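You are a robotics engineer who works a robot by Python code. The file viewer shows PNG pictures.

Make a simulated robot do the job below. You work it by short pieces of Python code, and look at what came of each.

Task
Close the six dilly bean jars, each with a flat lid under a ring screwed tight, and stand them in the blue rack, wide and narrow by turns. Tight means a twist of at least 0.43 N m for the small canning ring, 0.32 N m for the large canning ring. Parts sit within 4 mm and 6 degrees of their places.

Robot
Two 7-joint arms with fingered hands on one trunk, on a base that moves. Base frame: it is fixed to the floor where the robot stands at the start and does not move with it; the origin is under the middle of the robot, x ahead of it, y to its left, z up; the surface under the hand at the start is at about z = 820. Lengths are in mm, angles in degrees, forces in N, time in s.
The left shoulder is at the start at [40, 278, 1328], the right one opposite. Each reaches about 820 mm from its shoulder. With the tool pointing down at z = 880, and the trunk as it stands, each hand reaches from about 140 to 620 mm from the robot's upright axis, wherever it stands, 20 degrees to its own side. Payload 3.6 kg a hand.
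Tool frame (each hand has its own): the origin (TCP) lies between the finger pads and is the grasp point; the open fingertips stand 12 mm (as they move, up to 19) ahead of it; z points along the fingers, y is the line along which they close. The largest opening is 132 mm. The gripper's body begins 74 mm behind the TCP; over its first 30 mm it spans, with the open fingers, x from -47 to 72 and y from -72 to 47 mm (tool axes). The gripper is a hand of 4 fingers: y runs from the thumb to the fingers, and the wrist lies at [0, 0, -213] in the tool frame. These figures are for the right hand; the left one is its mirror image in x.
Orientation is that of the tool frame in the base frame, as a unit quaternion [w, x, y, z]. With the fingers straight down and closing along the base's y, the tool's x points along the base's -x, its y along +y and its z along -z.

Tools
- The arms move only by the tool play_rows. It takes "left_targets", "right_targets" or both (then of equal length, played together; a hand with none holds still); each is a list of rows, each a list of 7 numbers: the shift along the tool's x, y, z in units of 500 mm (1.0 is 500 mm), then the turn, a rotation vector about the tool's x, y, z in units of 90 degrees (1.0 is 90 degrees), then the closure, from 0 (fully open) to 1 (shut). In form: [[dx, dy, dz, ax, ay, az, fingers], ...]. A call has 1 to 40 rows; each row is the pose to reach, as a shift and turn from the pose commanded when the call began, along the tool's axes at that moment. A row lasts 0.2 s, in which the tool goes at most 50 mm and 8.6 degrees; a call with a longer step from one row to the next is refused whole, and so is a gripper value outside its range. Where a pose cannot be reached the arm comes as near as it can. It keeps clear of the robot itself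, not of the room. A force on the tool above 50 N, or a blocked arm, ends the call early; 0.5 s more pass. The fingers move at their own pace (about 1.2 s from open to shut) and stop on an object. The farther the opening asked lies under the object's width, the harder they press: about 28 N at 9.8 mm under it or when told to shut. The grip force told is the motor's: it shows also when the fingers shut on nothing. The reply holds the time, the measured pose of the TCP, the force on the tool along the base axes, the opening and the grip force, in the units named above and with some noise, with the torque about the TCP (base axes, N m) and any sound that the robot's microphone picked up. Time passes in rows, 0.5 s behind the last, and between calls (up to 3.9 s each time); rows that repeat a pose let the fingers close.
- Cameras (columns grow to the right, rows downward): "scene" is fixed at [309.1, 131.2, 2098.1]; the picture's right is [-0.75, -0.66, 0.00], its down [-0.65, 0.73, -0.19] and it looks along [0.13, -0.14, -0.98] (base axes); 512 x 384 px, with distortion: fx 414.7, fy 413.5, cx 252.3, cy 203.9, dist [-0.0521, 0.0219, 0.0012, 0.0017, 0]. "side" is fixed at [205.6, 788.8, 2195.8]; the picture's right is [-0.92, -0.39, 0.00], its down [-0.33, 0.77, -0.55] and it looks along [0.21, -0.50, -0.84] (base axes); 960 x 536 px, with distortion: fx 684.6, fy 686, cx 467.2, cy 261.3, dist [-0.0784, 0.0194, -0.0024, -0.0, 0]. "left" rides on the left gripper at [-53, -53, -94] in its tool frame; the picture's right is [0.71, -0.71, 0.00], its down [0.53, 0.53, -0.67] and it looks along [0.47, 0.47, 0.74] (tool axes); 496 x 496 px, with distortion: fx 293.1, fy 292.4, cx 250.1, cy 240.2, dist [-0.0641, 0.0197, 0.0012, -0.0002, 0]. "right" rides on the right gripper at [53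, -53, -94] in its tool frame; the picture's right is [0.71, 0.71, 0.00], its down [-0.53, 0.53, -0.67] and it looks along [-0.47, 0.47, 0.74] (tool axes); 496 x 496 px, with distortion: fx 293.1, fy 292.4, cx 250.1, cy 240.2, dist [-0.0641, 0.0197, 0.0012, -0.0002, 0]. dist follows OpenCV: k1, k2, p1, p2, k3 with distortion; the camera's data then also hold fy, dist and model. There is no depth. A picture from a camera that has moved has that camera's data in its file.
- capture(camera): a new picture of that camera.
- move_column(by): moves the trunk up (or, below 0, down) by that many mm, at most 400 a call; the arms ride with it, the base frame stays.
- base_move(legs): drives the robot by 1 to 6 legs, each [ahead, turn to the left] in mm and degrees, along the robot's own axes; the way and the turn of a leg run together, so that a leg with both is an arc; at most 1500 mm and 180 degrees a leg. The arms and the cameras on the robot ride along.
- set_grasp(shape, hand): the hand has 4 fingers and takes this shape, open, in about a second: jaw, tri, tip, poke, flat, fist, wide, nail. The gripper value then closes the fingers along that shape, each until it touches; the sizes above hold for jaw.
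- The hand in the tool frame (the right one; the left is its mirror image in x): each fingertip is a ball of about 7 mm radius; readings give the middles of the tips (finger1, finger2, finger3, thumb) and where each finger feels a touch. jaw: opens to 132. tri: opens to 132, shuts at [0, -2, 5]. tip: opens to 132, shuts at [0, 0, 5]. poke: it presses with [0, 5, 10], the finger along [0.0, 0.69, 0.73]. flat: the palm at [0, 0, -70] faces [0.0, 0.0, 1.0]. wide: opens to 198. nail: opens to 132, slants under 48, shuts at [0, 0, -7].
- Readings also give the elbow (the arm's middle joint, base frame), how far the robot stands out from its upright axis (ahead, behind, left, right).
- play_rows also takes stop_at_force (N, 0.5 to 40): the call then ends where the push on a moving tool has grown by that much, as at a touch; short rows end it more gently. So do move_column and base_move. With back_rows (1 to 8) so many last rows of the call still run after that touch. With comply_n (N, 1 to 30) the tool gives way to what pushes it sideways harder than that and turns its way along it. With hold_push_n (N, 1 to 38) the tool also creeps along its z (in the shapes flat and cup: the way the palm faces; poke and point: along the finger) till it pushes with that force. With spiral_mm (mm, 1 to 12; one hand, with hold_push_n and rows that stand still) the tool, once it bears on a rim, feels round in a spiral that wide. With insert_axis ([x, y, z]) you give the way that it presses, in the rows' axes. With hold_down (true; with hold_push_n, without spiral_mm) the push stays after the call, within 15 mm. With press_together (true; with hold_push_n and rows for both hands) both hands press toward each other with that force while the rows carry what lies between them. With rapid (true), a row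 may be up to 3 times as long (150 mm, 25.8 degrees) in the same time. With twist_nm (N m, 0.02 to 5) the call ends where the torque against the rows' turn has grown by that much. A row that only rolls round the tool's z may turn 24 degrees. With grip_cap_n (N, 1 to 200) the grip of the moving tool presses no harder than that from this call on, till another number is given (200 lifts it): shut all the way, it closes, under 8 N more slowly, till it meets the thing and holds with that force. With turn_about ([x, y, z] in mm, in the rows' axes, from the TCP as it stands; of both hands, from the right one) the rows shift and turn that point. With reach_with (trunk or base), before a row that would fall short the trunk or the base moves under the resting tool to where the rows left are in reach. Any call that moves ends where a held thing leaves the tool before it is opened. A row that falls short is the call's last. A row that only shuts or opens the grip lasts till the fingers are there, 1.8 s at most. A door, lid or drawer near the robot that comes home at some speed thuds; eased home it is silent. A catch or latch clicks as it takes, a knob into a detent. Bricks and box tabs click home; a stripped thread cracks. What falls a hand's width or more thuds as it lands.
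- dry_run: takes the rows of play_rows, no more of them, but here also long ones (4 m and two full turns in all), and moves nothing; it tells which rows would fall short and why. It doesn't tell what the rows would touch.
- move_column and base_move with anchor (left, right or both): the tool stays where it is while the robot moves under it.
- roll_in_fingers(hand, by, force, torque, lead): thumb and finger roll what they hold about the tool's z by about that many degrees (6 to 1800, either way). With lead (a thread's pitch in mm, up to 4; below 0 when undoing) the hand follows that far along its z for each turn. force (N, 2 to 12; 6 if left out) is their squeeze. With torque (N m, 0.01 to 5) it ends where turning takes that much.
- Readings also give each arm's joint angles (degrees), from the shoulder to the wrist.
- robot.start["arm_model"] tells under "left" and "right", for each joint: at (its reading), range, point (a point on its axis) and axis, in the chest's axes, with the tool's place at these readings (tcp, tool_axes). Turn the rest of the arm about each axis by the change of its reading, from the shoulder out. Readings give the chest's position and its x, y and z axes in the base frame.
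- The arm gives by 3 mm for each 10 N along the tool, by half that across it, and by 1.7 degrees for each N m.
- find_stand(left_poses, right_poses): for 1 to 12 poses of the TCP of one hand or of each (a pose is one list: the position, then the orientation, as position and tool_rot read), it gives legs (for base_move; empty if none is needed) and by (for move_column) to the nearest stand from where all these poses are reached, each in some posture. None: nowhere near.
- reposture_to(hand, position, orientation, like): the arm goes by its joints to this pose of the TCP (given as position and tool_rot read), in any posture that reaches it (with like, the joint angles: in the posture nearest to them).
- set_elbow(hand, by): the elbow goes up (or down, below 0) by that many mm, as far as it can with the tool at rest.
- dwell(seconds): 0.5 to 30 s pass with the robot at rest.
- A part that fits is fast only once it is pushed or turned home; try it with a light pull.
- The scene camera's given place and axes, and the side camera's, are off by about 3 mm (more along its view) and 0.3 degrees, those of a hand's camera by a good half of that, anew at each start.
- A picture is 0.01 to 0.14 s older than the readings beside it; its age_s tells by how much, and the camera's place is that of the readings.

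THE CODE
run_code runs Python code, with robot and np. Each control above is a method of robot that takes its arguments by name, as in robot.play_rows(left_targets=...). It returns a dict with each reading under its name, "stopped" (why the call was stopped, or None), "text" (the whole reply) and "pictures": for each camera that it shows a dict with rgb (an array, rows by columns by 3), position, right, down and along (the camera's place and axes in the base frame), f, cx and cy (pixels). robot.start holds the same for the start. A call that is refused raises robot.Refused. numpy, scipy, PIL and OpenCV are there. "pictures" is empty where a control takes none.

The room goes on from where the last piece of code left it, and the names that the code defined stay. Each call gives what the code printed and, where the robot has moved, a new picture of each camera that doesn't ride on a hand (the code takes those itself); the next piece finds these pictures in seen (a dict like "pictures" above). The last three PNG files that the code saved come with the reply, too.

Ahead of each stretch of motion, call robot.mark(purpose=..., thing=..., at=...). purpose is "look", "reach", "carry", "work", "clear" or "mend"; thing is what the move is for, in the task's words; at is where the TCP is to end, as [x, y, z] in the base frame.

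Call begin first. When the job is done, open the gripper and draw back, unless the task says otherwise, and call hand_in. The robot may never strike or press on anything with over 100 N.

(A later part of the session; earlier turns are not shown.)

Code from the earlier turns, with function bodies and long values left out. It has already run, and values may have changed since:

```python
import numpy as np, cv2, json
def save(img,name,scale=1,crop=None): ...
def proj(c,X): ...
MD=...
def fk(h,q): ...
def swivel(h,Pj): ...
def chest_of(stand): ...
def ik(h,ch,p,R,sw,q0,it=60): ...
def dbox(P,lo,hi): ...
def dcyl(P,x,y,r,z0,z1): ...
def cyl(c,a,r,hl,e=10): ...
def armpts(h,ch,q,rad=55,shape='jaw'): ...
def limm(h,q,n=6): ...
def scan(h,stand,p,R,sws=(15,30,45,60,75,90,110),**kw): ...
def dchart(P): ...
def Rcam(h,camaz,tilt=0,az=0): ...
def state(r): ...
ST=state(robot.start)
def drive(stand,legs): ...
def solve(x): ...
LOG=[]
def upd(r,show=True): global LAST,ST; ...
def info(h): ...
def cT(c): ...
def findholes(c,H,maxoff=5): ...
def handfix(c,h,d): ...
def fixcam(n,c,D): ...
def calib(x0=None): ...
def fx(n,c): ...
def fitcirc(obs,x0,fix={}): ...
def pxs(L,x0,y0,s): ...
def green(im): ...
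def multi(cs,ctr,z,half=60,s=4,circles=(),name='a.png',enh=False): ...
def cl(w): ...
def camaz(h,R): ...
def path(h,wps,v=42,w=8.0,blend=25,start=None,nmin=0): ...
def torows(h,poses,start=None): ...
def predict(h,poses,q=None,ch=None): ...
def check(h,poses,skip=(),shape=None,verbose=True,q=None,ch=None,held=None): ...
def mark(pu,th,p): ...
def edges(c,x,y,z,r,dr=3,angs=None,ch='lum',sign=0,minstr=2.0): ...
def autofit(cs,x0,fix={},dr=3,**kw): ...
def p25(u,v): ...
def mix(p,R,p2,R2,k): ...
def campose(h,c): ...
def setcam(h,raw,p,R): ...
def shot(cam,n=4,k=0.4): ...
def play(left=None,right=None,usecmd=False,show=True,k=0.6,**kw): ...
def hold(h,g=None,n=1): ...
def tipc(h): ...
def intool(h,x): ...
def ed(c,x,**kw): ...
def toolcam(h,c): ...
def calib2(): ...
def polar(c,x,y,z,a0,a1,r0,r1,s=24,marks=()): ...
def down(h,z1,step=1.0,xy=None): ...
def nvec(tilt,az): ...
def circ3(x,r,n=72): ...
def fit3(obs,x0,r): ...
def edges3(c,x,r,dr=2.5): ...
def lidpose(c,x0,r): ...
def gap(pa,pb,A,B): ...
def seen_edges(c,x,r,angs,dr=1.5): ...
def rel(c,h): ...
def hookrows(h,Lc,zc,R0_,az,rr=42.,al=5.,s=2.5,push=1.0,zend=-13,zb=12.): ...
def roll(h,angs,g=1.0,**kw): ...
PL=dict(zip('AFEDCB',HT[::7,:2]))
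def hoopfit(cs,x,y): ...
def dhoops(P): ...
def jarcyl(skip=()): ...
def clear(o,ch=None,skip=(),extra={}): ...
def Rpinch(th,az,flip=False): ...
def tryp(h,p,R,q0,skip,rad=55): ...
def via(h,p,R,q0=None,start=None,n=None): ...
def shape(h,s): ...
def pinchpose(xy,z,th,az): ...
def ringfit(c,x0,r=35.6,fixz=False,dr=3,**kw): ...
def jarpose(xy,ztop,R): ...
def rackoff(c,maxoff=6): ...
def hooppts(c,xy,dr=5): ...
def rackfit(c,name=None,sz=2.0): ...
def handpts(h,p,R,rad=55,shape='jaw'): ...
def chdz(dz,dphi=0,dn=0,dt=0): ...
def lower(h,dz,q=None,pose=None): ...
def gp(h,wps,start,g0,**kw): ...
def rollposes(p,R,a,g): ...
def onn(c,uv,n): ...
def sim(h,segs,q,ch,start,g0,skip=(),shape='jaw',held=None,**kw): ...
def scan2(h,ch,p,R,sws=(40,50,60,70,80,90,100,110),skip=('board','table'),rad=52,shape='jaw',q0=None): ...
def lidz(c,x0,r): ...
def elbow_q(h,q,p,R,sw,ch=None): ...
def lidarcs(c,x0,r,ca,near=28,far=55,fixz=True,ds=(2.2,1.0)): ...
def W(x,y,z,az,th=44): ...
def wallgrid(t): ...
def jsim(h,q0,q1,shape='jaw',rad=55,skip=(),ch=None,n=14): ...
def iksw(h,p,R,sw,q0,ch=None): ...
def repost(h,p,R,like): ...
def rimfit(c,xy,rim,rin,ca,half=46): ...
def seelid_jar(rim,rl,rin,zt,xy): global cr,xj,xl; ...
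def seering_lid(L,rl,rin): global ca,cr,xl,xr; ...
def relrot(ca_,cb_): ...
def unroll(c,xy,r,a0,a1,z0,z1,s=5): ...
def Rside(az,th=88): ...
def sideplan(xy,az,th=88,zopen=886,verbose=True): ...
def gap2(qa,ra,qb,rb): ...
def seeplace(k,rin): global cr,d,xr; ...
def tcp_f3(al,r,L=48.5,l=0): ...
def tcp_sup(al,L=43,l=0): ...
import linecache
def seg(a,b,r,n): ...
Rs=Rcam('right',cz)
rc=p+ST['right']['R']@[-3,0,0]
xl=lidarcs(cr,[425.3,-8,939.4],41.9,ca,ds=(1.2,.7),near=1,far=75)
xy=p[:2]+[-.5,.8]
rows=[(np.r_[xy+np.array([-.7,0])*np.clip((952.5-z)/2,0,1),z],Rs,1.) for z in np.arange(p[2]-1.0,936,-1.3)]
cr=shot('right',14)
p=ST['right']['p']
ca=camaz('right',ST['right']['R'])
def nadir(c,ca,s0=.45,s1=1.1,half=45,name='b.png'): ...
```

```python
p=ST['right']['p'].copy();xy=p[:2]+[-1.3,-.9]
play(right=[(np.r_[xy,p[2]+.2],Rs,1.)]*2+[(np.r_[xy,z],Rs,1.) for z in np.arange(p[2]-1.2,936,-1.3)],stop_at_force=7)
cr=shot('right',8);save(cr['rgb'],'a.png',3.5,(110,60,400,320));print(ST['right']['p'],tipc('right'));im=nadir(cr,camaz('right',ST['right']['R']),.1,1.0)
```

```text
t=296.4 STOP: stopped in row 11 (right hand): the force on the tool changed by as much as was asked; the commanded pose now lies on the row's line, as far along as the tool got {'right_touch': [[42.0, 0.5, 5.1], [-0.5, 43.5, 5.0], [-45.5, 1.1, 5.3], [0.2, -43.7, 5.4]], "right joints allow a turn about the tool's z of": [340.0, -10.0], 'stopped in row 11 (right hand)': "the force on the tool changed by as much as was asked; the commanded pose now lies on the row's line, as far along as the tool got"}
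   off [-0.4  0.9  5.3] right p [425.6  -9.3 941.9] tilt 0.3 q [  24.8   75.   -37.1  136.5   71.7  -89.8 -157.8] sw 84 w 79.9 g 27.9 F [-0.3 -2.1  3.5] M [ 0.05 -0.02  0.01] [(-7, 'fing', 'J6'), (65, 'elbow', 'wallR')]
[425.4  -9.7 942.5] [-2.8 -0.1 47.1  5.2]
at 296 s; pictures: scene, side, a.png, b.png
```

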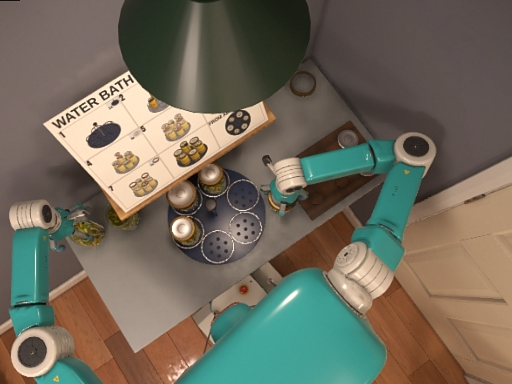

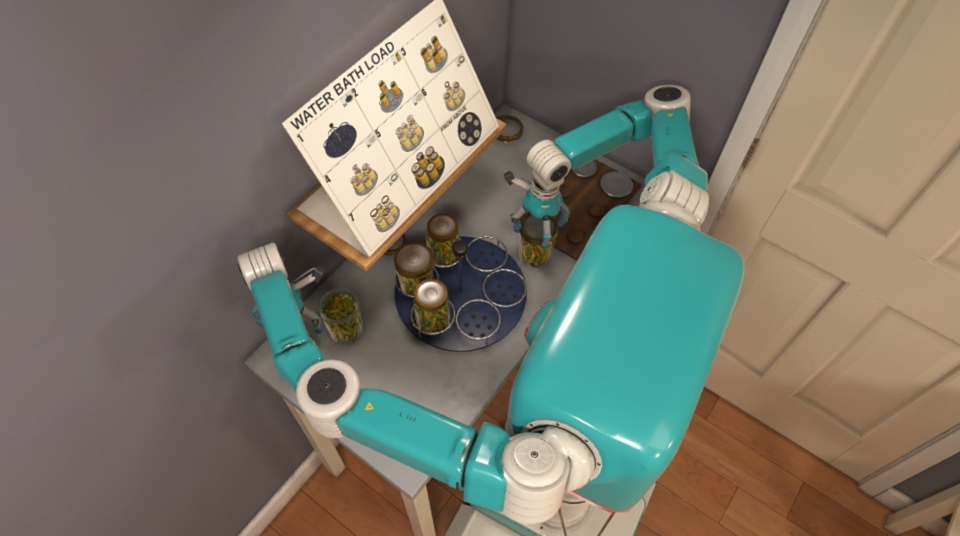

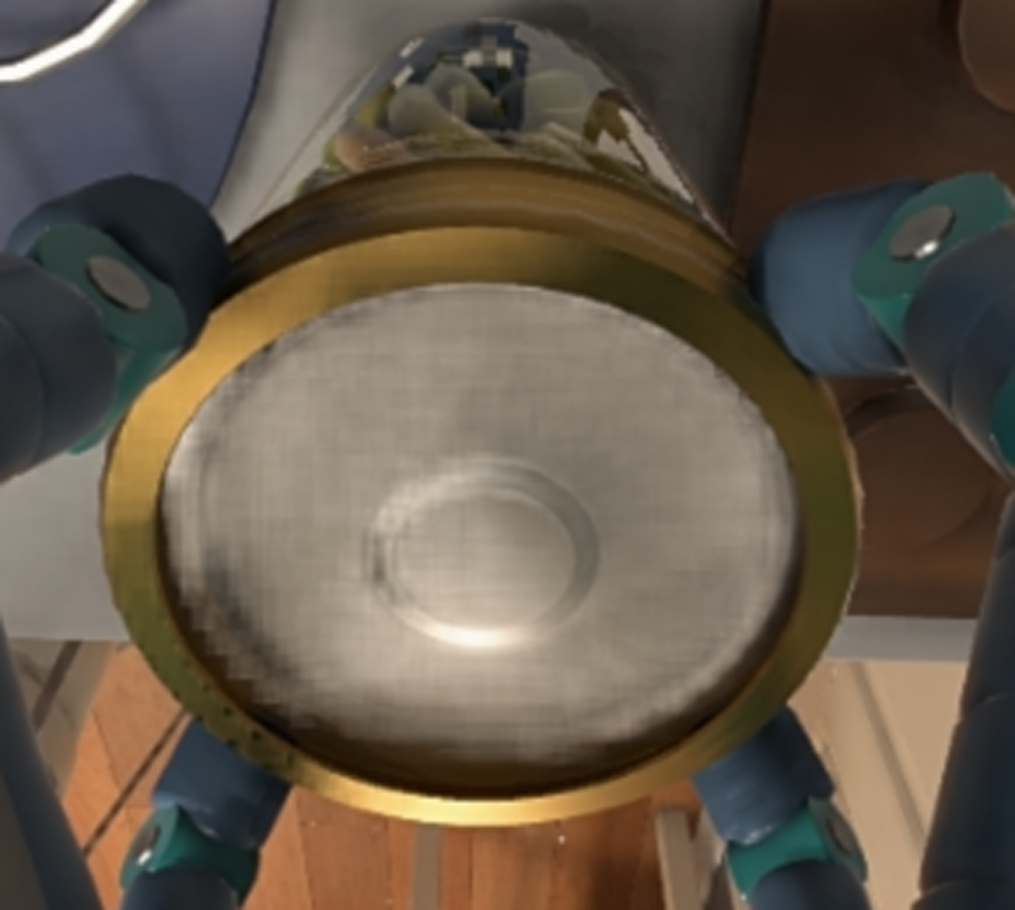

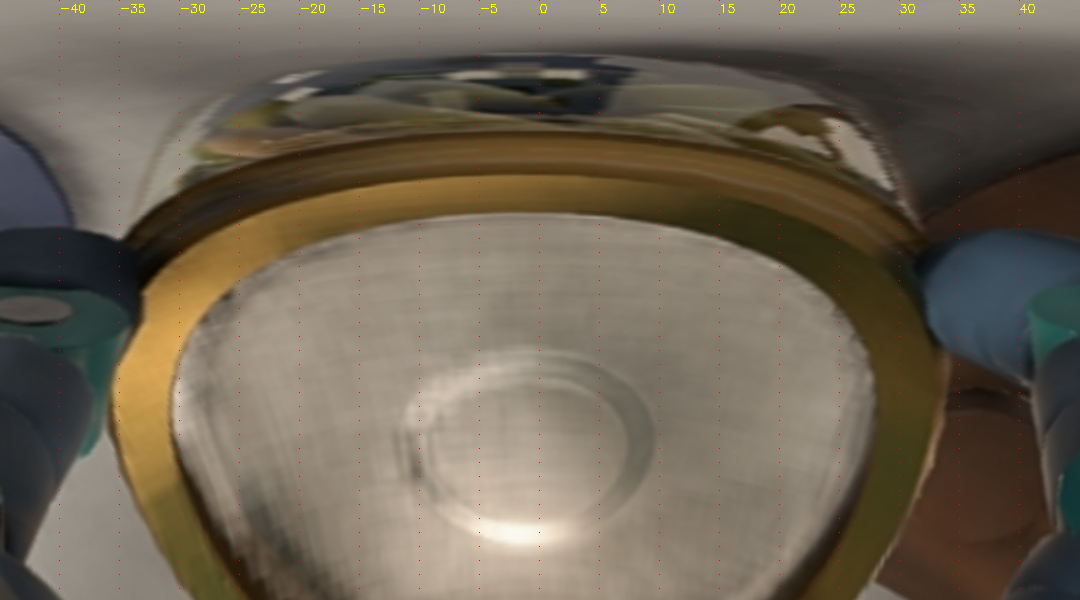

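```python
mark('work','large canning ring',ST['right']['p']-[0,0,4])
cA=cr
try:
    r=roll('right',np.r_[np.arange(12,241,12),np.arange(248,305,7)],hold_push_n=11,twist_nm=0.16,turn_about=[-2.3,0,0])
except robot.Refused as ex:
    print('refused',ex)
c0=shot('right',8);save(c0['rgb'],'a.png',3.5,(110,40,400,320));print(ST['right']['p'],tipc('right'),LAST.get('right_touch'))
```

```text
t=301.9 stopped in row 25 (right hand): the torque grew by the amount asked; the commanded pose is now the measured one | turned 264.6 {}
right p [425.5  -6.7 938.9] tilt 0.2 q [  10.3   49.6  -13.4  135.1   59.3 -116.1   95.1] sw 54 w 79.9 g 27.9 F [-0.4 -0.6  3.4] M [-0.03  0.05 -0.08] [(-5, 'fing', 'J6'), (67, 'fing', 'hoops')]
[425.7  -6.8 938.7] [-2.8 -0.1 47.1  5.2] [[41.3, 0.1, 4.9], [0.1, 43.5, 4.3], [-46.3, -0.1, 4.9], [0.1, -44.5, 4.9]]
at 302 s; pictures: scene, side, a.png
```

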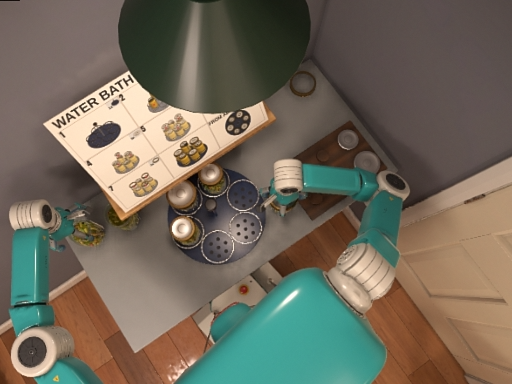

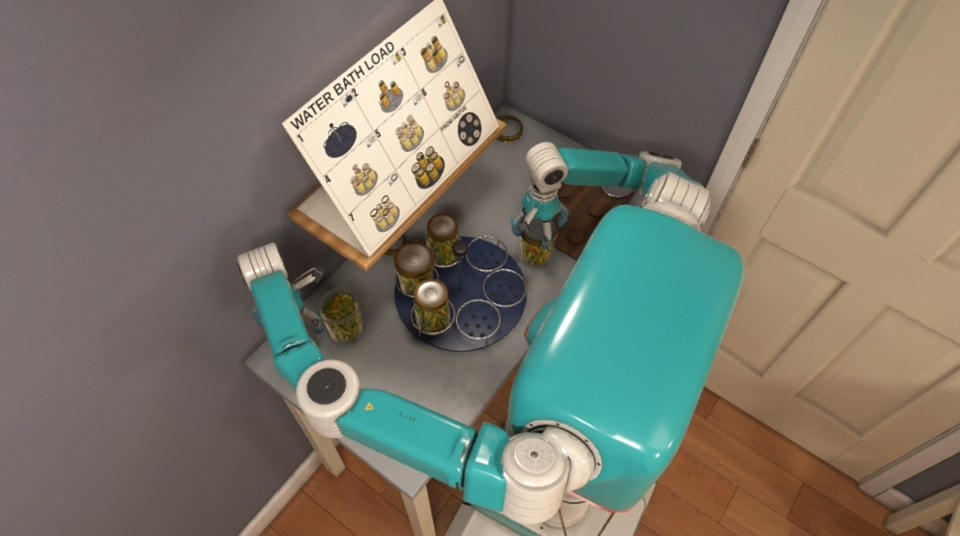

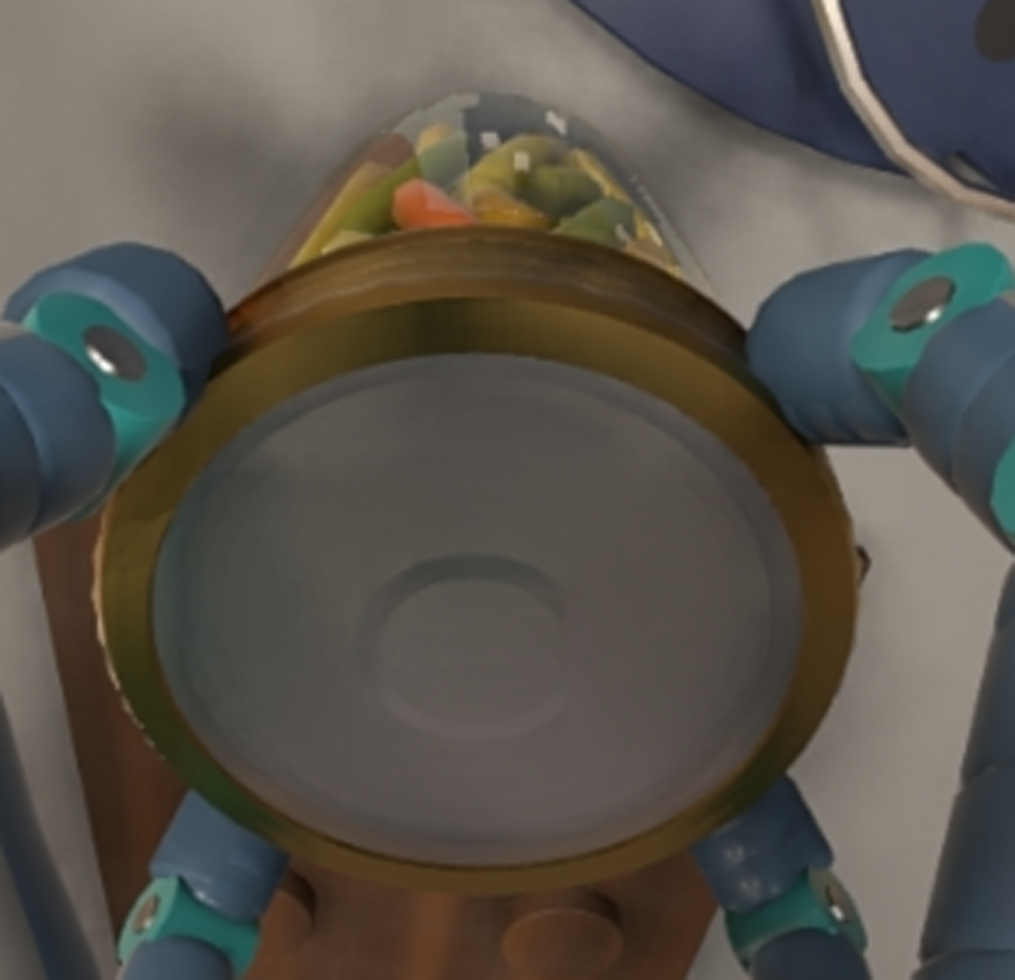

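```python
r=roll('right',np.r_[0,0,0,np.arange(1.5,12.1,1.5),12,12],hold_push_n=33,twist_nm=0.46,turn_about=[-2.3,0,0])
c1=shot('right',8);relrot(c0,c1);print(r['text'][:300])
```

```text
t=306.1 stopped in row 12 (right hand): the torque grew by the amount asked; the commanded pose is now the measured one | turned 10.4 {}
right p [425.9  -6.8 938.5] tilt 0.3 q [   9.7   48.5  -12.5  135.1   58.1 -116.8  104.2] sw 53 w 79.3 g 28.5 F [-2.6 -0.4  5.2] M [0.01 0.15 0.12] [(-5, 'fing', 'J6'), (67, 'fing', 'hoops')]
jar lags the hand by 8.3 deg (match 0.49, dz -0.2)
clock: 306.1
left_position: [772.7, 350.5, 1001.0]
left_tool_rot: [0.0, 0.606, 0.796, 0.0]
left_ft_force: [0.3, 0.4, -0.4]
left_moment: [0.02, -0.04, 0.01]
left_gripper_width: 96.8
left_grasp_force: 0.0
left_shape: jaw
left_fingertips: [[-55.9, 0.0, 6.6], [0.3, 56.0, 6.4], [56.3, 0.0, 6.2], [0.1, -5
at 306 s; pictures: scene, side, a.png
```

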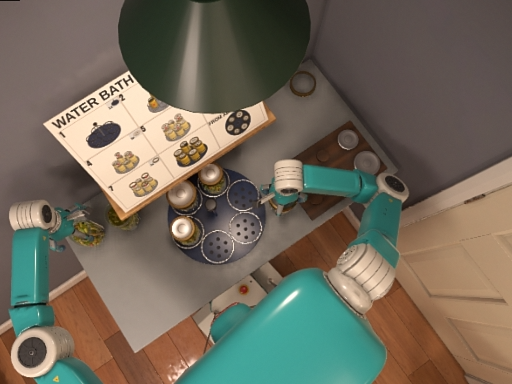

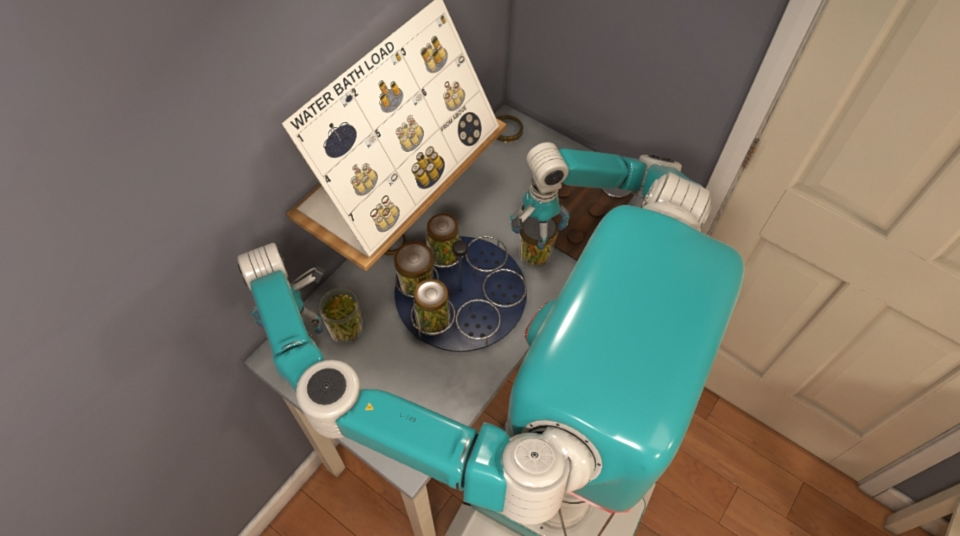

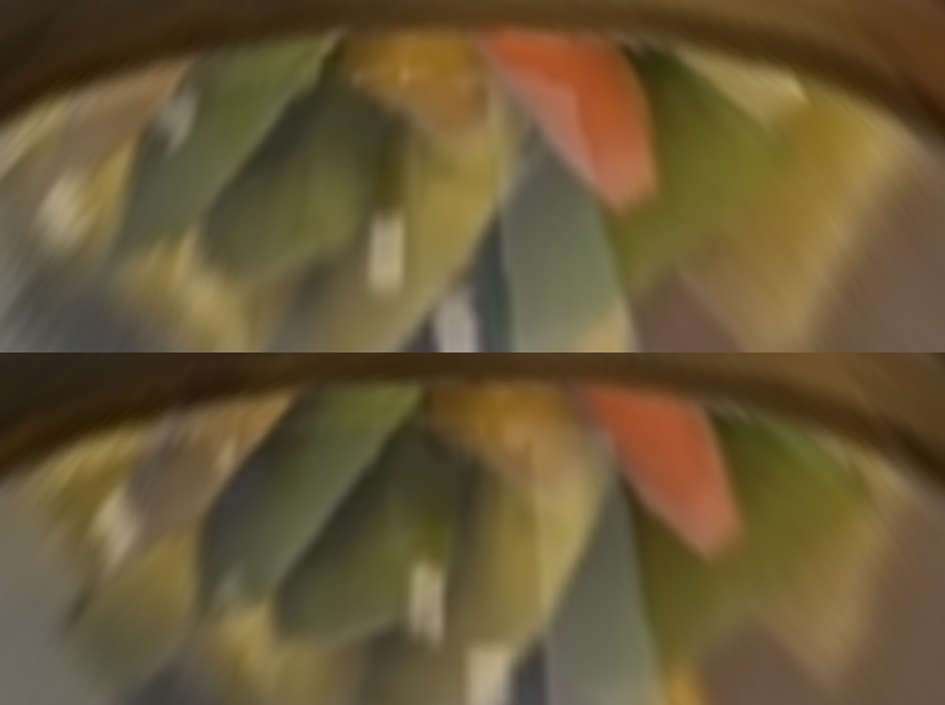

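```python
r=roll('right',np.r_[0,0,0,np.arange(1.5,7.6,1.5),7.5,7.5],hold_push_n=33,twist_nm=0.40,turn_about=[-2.3,0,0])
c2=shot('right',8);relrot(c1,c2);print(ST['right']['M'].round(3).tolist())
```

```text
t=308.6 None | turned 7.7 {'left_mean force': [-0.21, -0.08, 0.05], 'right_mean force': [-1.65, -0.64, 32.83]}
right p [427.7  -7.1 936.2] tilt 0.8 q [   9.1   46.9  -11.6  134.7   56.3 -117.5  110.2] sw 51 w 79.0 g 27.9 F [-1.6 -1.2 30.4] M [-0.03  0.37  0.02] [(-7, 'fing', 'J6'), (65, 'fing', 'hoops')]
jar lags the hand by 2.6 deg (match 0.96, dz 0.0)
[-0.032, 0.373, 0.02]
at 309 s; pictures: scene, side, a.png
```

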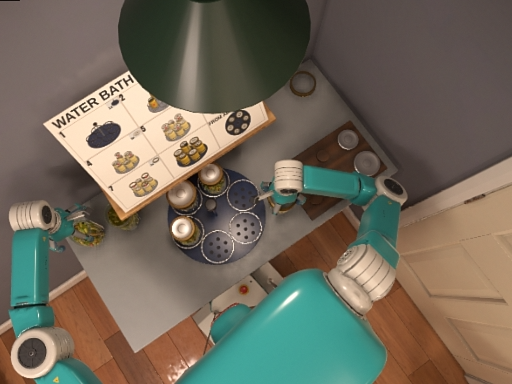

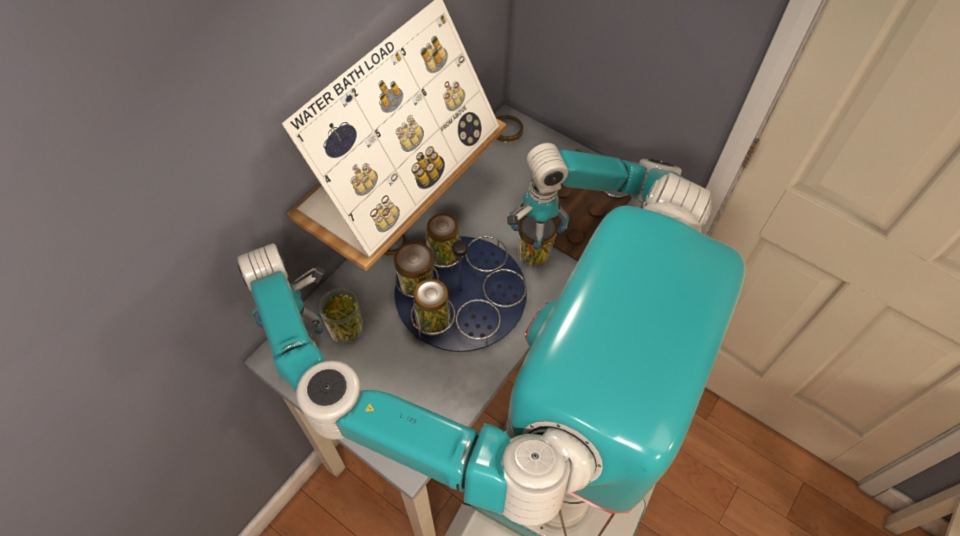

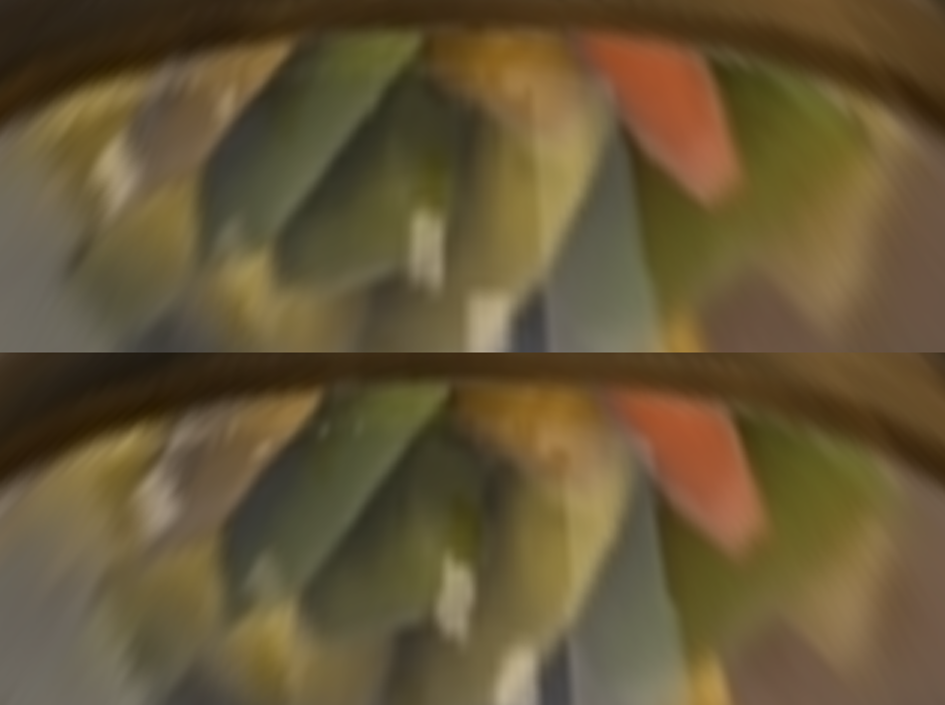

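```python
for h,idx in(('left',range(18,22)),('right',range(43,48)),('right',range(73,84)),('right',range(len(LOG)-6,len(LOG)))):
    for i in idx:
        s=LOG[i][h];print(i,h,'camaz %.1f'%camaz(h,s['R']),s['p'].round(1),'w',s['w'],'F',s['F'].round(1),'M',np.round(s['M'],2).tolist())
    print()
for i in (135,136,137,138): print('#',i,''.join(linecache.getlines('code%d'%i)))
print(LAST['text'][-1100:])
```

```text
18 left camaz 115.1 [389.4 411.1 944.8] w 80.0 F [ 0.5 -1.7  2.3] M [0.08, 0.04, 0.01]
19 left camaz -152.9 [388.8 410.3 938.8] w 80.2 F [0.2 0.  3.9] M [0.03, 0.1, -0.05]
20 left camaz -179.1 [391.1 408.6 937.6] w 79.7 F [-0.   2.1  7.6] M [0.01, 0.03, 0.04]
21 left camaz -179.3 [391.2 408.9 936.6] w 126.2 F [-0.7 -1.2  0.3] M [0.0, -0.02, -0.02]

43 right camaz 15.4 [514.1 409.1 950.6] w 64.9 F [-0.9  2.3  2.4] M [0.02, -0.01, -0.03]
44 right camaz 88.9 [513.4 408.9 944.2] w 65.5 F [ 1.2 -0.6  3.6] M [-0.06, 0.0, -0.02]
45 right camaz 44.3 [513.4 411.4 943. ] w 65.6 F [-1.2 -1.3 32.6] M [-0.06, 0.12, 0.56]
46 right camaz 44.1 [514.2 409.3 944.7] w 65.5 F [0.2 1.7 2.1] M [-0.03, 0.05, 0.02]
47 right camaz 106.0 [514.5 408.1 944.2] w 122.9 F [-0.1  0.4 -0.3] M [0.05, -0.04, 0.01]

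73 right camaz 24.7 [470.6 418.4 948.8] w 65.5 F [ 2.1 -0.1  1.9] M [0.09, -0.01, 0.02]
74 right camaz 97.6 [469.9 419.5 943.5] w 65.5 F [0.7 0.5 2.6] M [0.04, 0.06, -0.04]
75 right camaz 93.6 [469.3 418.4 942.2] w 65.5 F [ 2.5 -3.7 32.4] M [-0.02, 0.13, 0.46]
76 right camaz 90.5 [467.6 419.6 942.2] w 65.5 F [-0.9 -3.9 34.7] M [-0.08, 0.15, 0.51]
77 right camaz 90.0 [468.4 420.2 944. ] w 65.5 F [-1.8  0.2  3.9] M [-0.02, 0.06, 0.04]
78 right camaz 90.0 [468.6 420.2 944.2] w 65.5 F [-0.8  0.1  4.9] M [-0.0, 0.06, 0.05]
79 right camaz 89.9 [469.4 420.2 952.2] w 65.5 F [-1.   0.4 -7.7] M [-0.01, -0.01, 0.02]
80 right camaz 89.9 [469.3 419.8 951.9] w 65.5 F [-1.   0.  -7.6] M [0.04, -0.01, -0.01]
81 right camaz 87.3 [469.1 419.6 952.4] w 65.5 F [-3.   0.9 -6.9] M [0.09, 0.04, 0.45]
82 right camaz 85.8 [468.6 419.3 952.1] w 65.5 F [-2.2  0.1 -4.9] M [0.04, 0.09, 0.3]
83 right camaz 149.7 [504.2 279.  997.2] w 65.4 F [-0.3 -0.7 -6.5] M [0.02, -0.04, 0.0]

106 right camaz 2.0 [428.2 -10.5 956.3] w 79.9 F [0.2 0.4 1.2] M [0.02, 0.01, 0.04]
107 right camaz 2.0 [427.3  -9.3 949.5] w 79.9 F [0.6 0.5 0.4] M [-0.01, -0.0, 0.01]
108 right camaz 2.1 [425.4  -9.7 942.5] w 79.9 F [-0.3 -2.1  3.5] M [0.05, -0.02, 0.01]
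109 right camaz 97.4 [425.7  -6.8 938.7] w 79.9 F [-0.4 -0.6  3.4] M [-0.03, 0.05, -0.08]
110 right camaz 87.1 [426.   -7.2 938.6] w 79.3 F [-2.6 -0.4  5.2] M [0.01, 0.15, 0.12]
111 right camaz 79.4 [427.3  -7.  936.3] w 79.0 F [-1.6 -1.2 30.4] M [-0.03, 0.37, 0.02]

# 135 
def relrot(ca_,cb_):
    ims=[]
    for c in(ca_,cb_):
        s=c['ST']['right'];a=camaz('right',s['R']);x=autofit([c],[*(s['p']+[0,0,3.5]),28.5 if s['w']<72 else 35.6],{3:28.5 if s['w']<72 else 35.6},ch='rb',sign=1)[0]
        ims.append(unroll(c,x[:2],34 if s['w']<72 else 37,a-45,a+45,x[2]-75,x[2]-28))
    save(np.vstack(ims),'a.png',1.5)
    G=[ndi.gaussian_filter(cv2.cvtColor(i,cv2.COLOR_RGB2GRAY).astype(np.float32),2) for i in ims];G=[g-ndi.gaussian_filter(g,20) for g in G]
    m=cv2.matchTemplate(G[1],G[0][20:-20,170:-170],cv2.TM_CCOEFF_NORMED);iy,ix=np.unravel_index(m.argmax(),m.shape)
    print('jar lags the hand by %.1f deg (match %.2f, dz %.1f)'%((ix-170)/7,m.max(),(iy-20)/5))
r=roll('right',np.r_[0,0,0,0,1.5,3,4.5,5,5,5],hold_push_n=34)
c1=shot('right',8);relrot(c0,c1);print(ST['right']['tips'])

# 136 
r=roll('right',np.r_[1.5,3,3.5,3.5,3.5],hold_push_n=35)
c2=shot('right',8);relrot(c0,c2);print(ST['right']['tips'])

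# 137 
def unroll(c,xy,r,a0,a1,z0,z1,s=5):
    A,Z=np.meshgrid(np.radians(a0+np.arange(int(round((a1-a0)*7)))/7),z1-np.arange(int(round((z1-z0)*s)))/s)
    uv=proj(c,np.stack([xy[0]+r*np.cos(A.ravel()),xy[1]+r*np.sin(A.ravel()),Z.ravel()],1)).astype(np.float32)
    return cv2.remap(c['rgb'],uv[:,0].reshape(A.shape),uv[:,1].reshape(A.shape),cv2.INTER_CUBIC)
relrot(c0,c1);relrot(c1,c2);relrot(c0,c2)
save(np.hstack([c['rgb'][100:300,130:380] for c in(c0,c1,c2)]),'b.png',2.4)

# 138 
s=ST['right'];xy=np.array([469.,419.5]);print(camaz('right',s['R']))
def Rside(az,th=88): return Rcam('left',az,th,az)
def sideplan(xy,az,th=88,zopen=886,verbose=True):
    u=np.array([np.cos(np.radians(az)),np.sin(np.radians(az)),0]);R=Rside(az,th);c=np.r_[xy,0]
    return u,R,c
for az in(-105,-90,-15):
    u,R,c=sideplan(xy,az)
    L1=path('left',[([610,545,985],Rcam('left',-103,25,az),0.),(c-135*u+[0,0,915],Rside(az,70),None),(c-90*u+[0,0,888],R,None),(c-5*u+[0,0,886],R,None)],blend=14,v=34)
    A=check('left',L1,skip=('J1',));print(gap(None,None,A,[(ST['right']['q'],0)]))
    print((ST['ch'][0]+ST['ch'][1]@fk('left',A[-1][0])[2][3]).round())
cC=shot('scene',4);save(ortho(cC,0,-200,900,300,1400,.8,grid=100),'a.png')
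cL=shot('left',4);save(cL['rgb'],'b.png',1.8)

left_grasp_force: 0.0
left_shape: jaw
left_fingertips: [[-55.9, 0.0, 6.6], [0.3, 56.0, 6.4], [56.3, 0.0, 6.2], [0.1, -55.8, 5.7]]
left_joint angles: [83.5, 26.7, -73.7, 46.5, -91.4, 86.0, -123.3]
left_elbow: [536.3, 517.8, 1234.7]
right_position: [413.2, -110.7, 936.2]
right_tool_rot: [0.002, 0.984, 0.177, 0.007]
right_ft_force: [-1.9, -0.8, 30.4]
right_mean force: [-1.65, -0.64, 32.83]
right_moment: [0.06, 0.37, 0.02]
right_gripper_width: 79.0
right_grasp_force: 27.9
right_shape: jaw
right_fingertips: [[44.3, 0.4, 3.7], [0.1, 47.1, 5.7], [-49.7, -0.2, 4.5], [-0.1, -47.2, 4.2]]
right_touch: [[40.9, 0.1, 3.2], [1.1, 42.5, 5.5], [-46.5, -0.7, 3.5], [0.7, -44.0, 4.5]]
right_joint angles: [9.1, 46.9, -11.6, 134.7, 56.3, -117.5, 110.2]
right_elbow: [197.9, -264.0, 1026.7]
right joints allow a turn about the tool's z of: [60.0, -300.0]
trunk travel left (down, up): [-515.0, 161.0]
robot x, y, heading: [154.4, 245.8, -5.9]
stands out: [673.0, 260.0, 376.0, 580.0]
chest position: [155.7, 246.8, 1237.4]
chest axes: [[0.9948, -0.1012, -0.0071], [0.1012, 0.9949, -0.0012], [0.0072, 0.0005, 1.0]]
at 309 s; pictures: none, as the robot has not moved
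```

```python
r=roll('right',np.r_[np.arange(1.5,9.1,1.5)],hold_push_n=35,twist_nm=0.42)
c3=shot('right',8);relrot(c2,c3);print(ST['right']['M'].round(3).tolist(),ST['right']['tips'])
```

```text
t=311.1 None | turned 8.8 {}
right p [430.8  -4.  935.2] tilt 1.1 q [   9.1   46.3  -11.5  134.7   55.6 -117.6  118.7] sw 50 w 78.9 g 28.1 F [ 1.   1.1 33.2] M [-0.02  0.33  0.03] [(-10, 'fing', 'J6'), (65, 'body', 'J6')]
jar lags the hand by 0.7 deg (match 0.62, dz -0.2)
[-0.022, 0.335, 0.03] [[ 44.3   0.4   3.7]
 [  0.1  47.1   5.7]
 [-49.7  -0.2   4.5]
 [ -0.1 -47.2   4.2]]
at 311 s; pictures: scene, side, a.png
```

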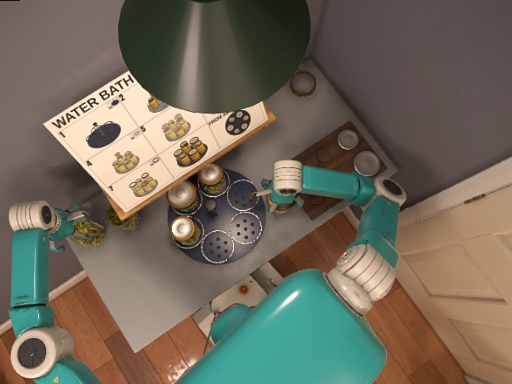

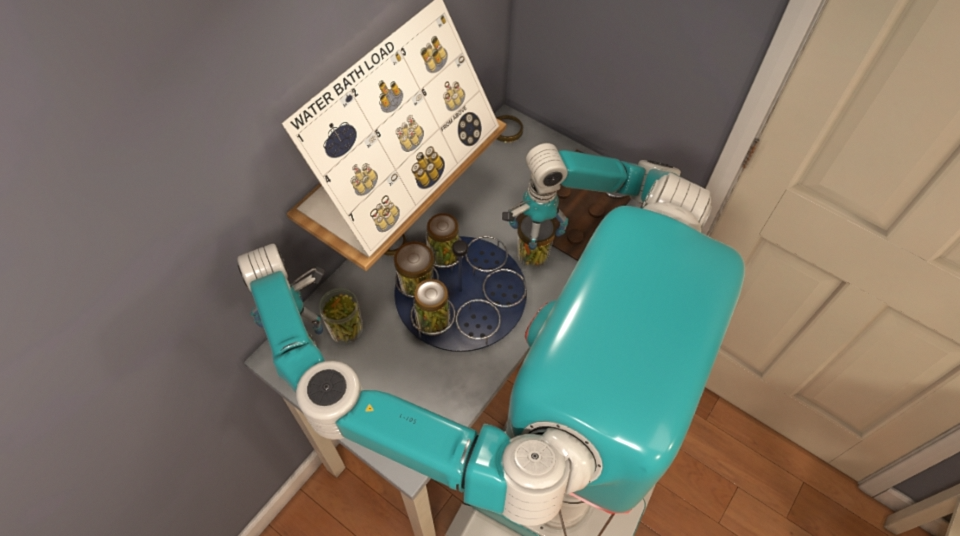

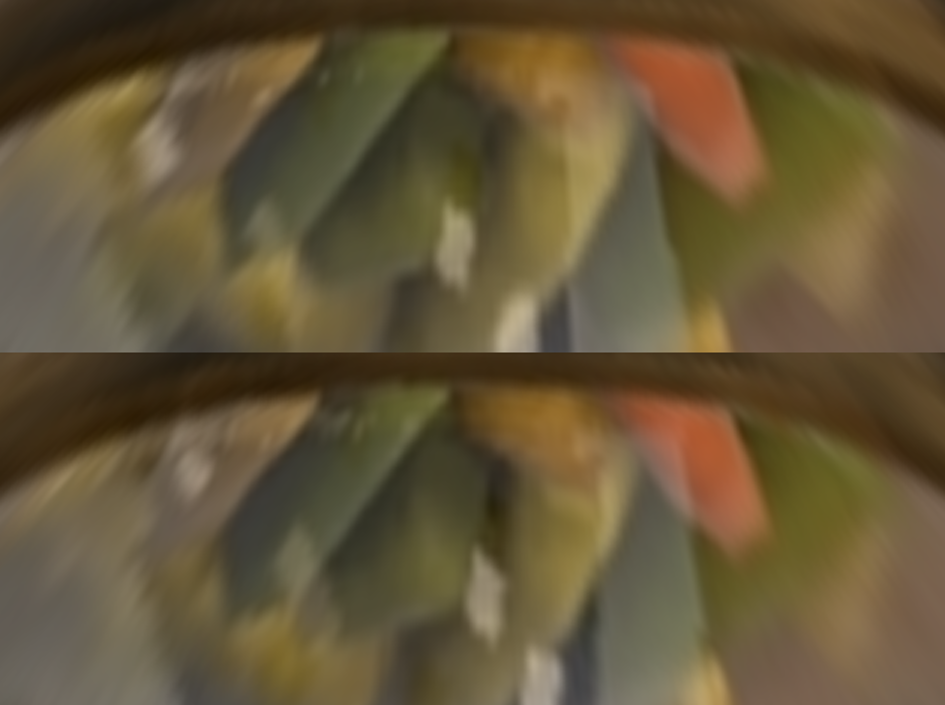

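```python
print(MD['right']['rng'].tolist());s=ST['right'];print(s['R'][:,2].round(4).tolist(),camaz('right',s['R']),s['p'])
pe=np.array([429.5,-4.5,938.8]);ca=camaz('right',s['R'])
for sw in(50,60,70,80,90):
    q,ok=ik('right',ST['ch'],pe,Rcam('right',ca),sw,s['q']);print(sw,q,(ST['ch'][0]+ST['ch'][1]@fk('right',q)[2][3]).round())
print(scan2('right',ST['ch'],pe,Rcam('right',ca),skip=('board',)))
for z in(990,944):
  for cz_ in (60,120,150,195,240):
    print(z,cz_,scan2('right',ST['ch'],np.r_[PL['C'],z],Rcam('right',cz_)), [(round(a),b,d) for a,b,d in clear(handpts('right',np.r_[PL['C'],z],Rcam('right',cz_),56),ST['ch'],extra=jarcyl(('J6',)))[:3]])
save(shot('side',6)['rgb'],'a.png',6,(470,150,620,290))
```

```text
[[-66.0, 170.0], [-23.0, 147.0], [-147.0, 147.0], [2.0, 144.0], [-164.0, 164.0], [-115.0, 115.0], [-172.0, 172.0]]
[0.019, 0.0053, -0.9998] 70.62435691712054 [430.   -4.1 935.6]
50 [  10.1   46.   -11.9  134.    56.6 -118.8  119.3] [ 260. -203. 1027.]
60 [  12.7   54.6  -18.   134.2   61.9 -110.6  124.6] [ 271. -230. 1063.]
70 [  16.7   62.9  -25.3  134.4   66.2 -102.1  129. ] [ 283. -250. 1103.]
80 [ 23.1  70.6 -34.9 134.8  69.6 -93.3 132.6] [ 297. -262. 1145.]
90 [ 32.9  77.4 -48.1 135.3  72.2 -84.2 135.8] [ 312. -267. 1190.]
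40:94(wri-shelf)L6=-11 50:94(wri-shelf)L6=-3 60:93(elb-wallR)L6=4 70:77(elb-wallR) 80:71(elb-wallR) 90:71(upp-wallR) 100:71(elb-wallR) 110:77(elb-wallR)
990 60 40:51(elb-J6)L6=-13 50:51(wri-shelf)L6=-6 60:51(wri-shelf)L6=2 70:51(wri-shelf) 80:51(wri-shelf) 90:51(wri-shelf) 100:51(wri-shelf) 110:50(wri-shelf) [(9, 'cam', 'shelf'), (21, 'fing', 'J3'), (23, 'fing', 'knob')]
990 120 40:51(elb-J6)L6=-13 50:51(wri-shelf)L6=-6 60:51(wri-shelf)L6=2 70:51(wri-shelf) 80:51(wri-shelf) 90:51(wri-shelf) 100:51(wri-shelf) 110:50(wri-shelf) [(23, 'fing', 'knob'), (25, 'body', 'shelf'), (35, 'fing', 'J3')]
990 150 40:51(elb-J6)L6=-13 50:51(wri-shelf)L6=-6 60:51(wri-shelf)L6=2 70:51(wri-shelf) 80:51(wri-shelf) 90:51(wri-shelf) 100:50(wri-shelf) 110:50(wri-shelf) [(21, 'fing', 'J3'), (23, 'fing', 'knob'), (25, 'body', 'shelf')]
990 195 40:51(elb-J6)L6=-13 50:51(wri-shelf)L6=-6 60:51(wri-shelf)L6=2 70:51(wri-shelf) 80:51(wri-shelf) 90:51(wri-shelf) 100:51(wri-shelf) 110:50(wri-shelf) [(25, 'body', 'shelf'), (26, 'fing', 'J3'), (34, 'fing', 'knob')]
990 240 40:51(elb-J6)L6=-13 50:51(wri-shelf)L6=-6 60:51(wri-shelf)L6=2 70:51(wri-shelf) 80:51(wri-shelf) 90:51(wri-shelf) 100:51(wri-shelf) 110:50(wri-shelf) [(21, 'fing', 'J3'), (23, 'fing', 'knob'), (25, 'body', 'shelf')]
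944 60 40:22(wri-shelf)L6=-8 50:23(wri-shelf)L6=-1 60:23(wri-shelf) 70:24(wri-shelf) 80:25(wri-shelf) 90:25(wri-shelf) 100:26(wri-shelf) 110:26(wri-shelf) [(1, 'fing', 'J3'), (25, 'fing', 'knob'), (29, 'body', 'shelf')]
944 120 40:22(wri-shelf)L6=-8 50:23(wri-shelf)L6=-1 60:23(wri-shelf) 70:24(wri-shelf) 80:25(wri-shelf) 90:25(wri-shelf) 100:26(wri-shelf) 110:26(wri-shelf) [(25, 'fing', 'knob'), (25, 'fing', 'J3'), (29, 'body', 'shelf')]
944 150 40:22(wri-shelf)L6=-8 50:22(wri-shelf)L6=-1 60:23(wri-shelf) 70:24(wri-shelf) 80:25(wri-shelf) 90:25(wri-shelf) 100:26(wri-shelf) 110:26(wri-shelf) [(1, 'fing', 'J3'), (25, 'fing', 'knob'), (29, 'body', 'shelf')]
944 195 40:22(wri-shelf)L6=-8 50:22(wri-shelf)L6=-1 60:23(wri-shelf) 70:24(wri-shelf) 80:25(wri-shelf) 90:25(wri-shelf) 100:26(wri-shelf) 110:26(wri-shelf) [(12, 'fing', 'J3'), (29, 'body', 'shelf'), (35, 'fing', 'knob')]
944 240 40:22(wri-shelf)L6=-8 50:23(wri-shelf)L6=-1 60:23(wri-shelf) 70:24(wri-shelf) 80:25(wri-shelf) 90:25(wri-shelf) 100:26(wri-shelf) 110:26(wri-shelf) [(1, 'fing', 'J3'), (25, 'fing', 'knob'), (29, 'body', 'shelf')]
at 311 s; pictures: a.png
```

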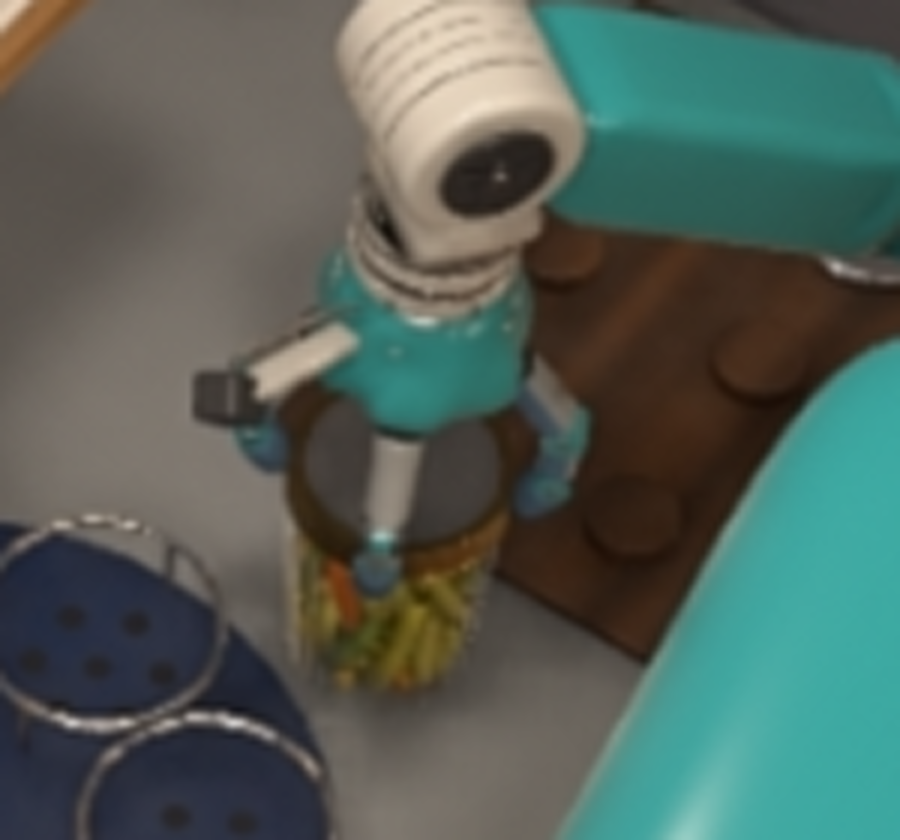

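```python
mark('mend','large canning ring',ST['right']['p']+[0,0,3])
r=roll('right',[0,0,0,0,0.],hold_push_n=2)
r=upd(robot.set_elbow(hand='right',by=115));info('right');print(ST['right']['R'][:,2].round(4).tolist(),camaz('right',ST['right']['R']))
c4=shot('right',8);relrot(c3,c4)
```

```text
t=312.2 None | turned 0.2 {'left_mean force': [-0.01, 0.3, 0.07], 'right_mean force': [1.48, 1.25, 9.56]}
right p [428.1  -7.7 938.2] tilt 0.6 q [   9.8   48.7  -12.8  135.1   57.9 -116.4  121. ] sw 53 w 79.2 g 28.2 F [-0.5  0.6  2.4] M [ 0.05  0.04 -0.04] [(-7, 'fing', 'J6'), (67, 'body', 'J6')]
t=313.4   {'right_touch': [[41.0, -0.1, 4.6], [0.4, 43.4, 5.2], [-45.7, 0.0, 4.3], [0.6, -43.7, 3.8]]}
right p [427.7  -7.7 938.1] tilt 0.5 q [ 23.2  72.6 -36.2 135.8  69.4 -91.1 133.5] sw 82 w 79.2 g 28.3 F [0.  0.7 2.2] M [0.03 0.01 0.  ] [(-8, 'fing', 'J6'), (66, 'body', 'J6')]
[0.0082, 0.0008, -1.0] 70.41492227197358
jar lags the hand by -0.3 deg (match 0.94, dz 0.2)
at 313 s; pictures: scene, side, a.png
```

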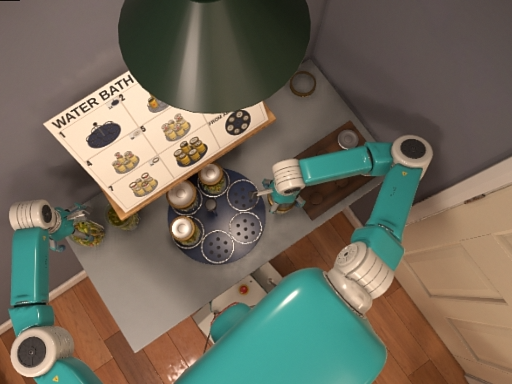

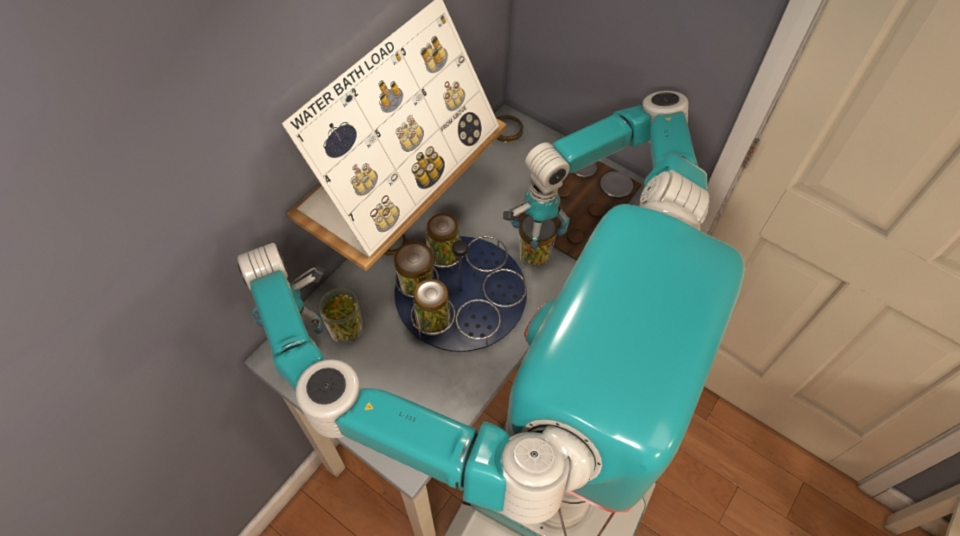

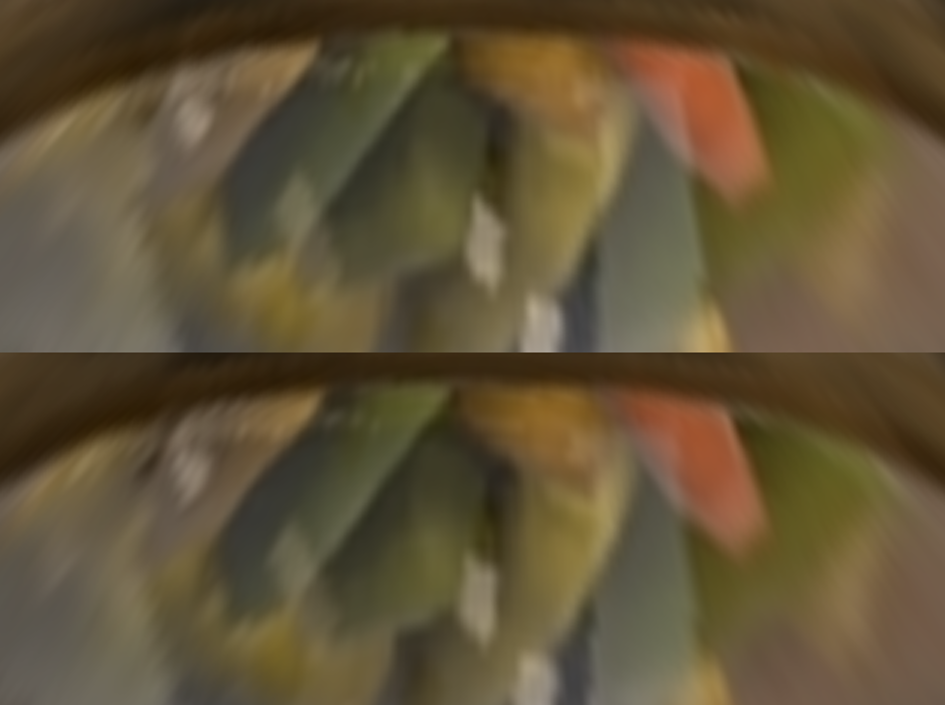

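```python
s=ST['right'];ca=camaz('right',s['R']);p=s['p']+[.9,.1,0]
P_=[(p,Rcam('right',ca-a),1.) for a in np.r_[0,0,0,0,np.arange(1.5,10.6,1.5)]]
mark('work','large canning ring',p)
r=play(right=P_,hold_push_n=34,twist_nm=0.45)
c5=shot('right',8);relrot(c4,c5);print(ST['right']['M'].round(3).tolist(),camaz('right',ST['right']['R']))
```

```text
t=316.1   {'right_touch': [[40.8, 0.1, 3.7], [0.1, 43.1, 3.8], [-46.2, 0.4, 4.1], [-0.1, -43.6, 3.8]], "right joints allow a turn about the tool's z of": [40.0, -320.0]}
   off [ 0.5  1.5 -1.4] right p [428.8  -6.8 936.6] tilt 0.2 q [ 22.3  71.2 -35.1 134.9  69.  -92.2 141.8] sw 81 w 78.9 g 27.8 F [-1.2 -0.4 33.8] M [0.   0.03 0.56] [(-9, 'fing', 'J6'), (65, 'body', 'J6')]
jar lags the hand by 2.3 deg (match 0.91, dz -0.2)
[0.002, 0.032, 0.56] 60.81746263894995
at 316 s; pictures: scene, side, a.png
```

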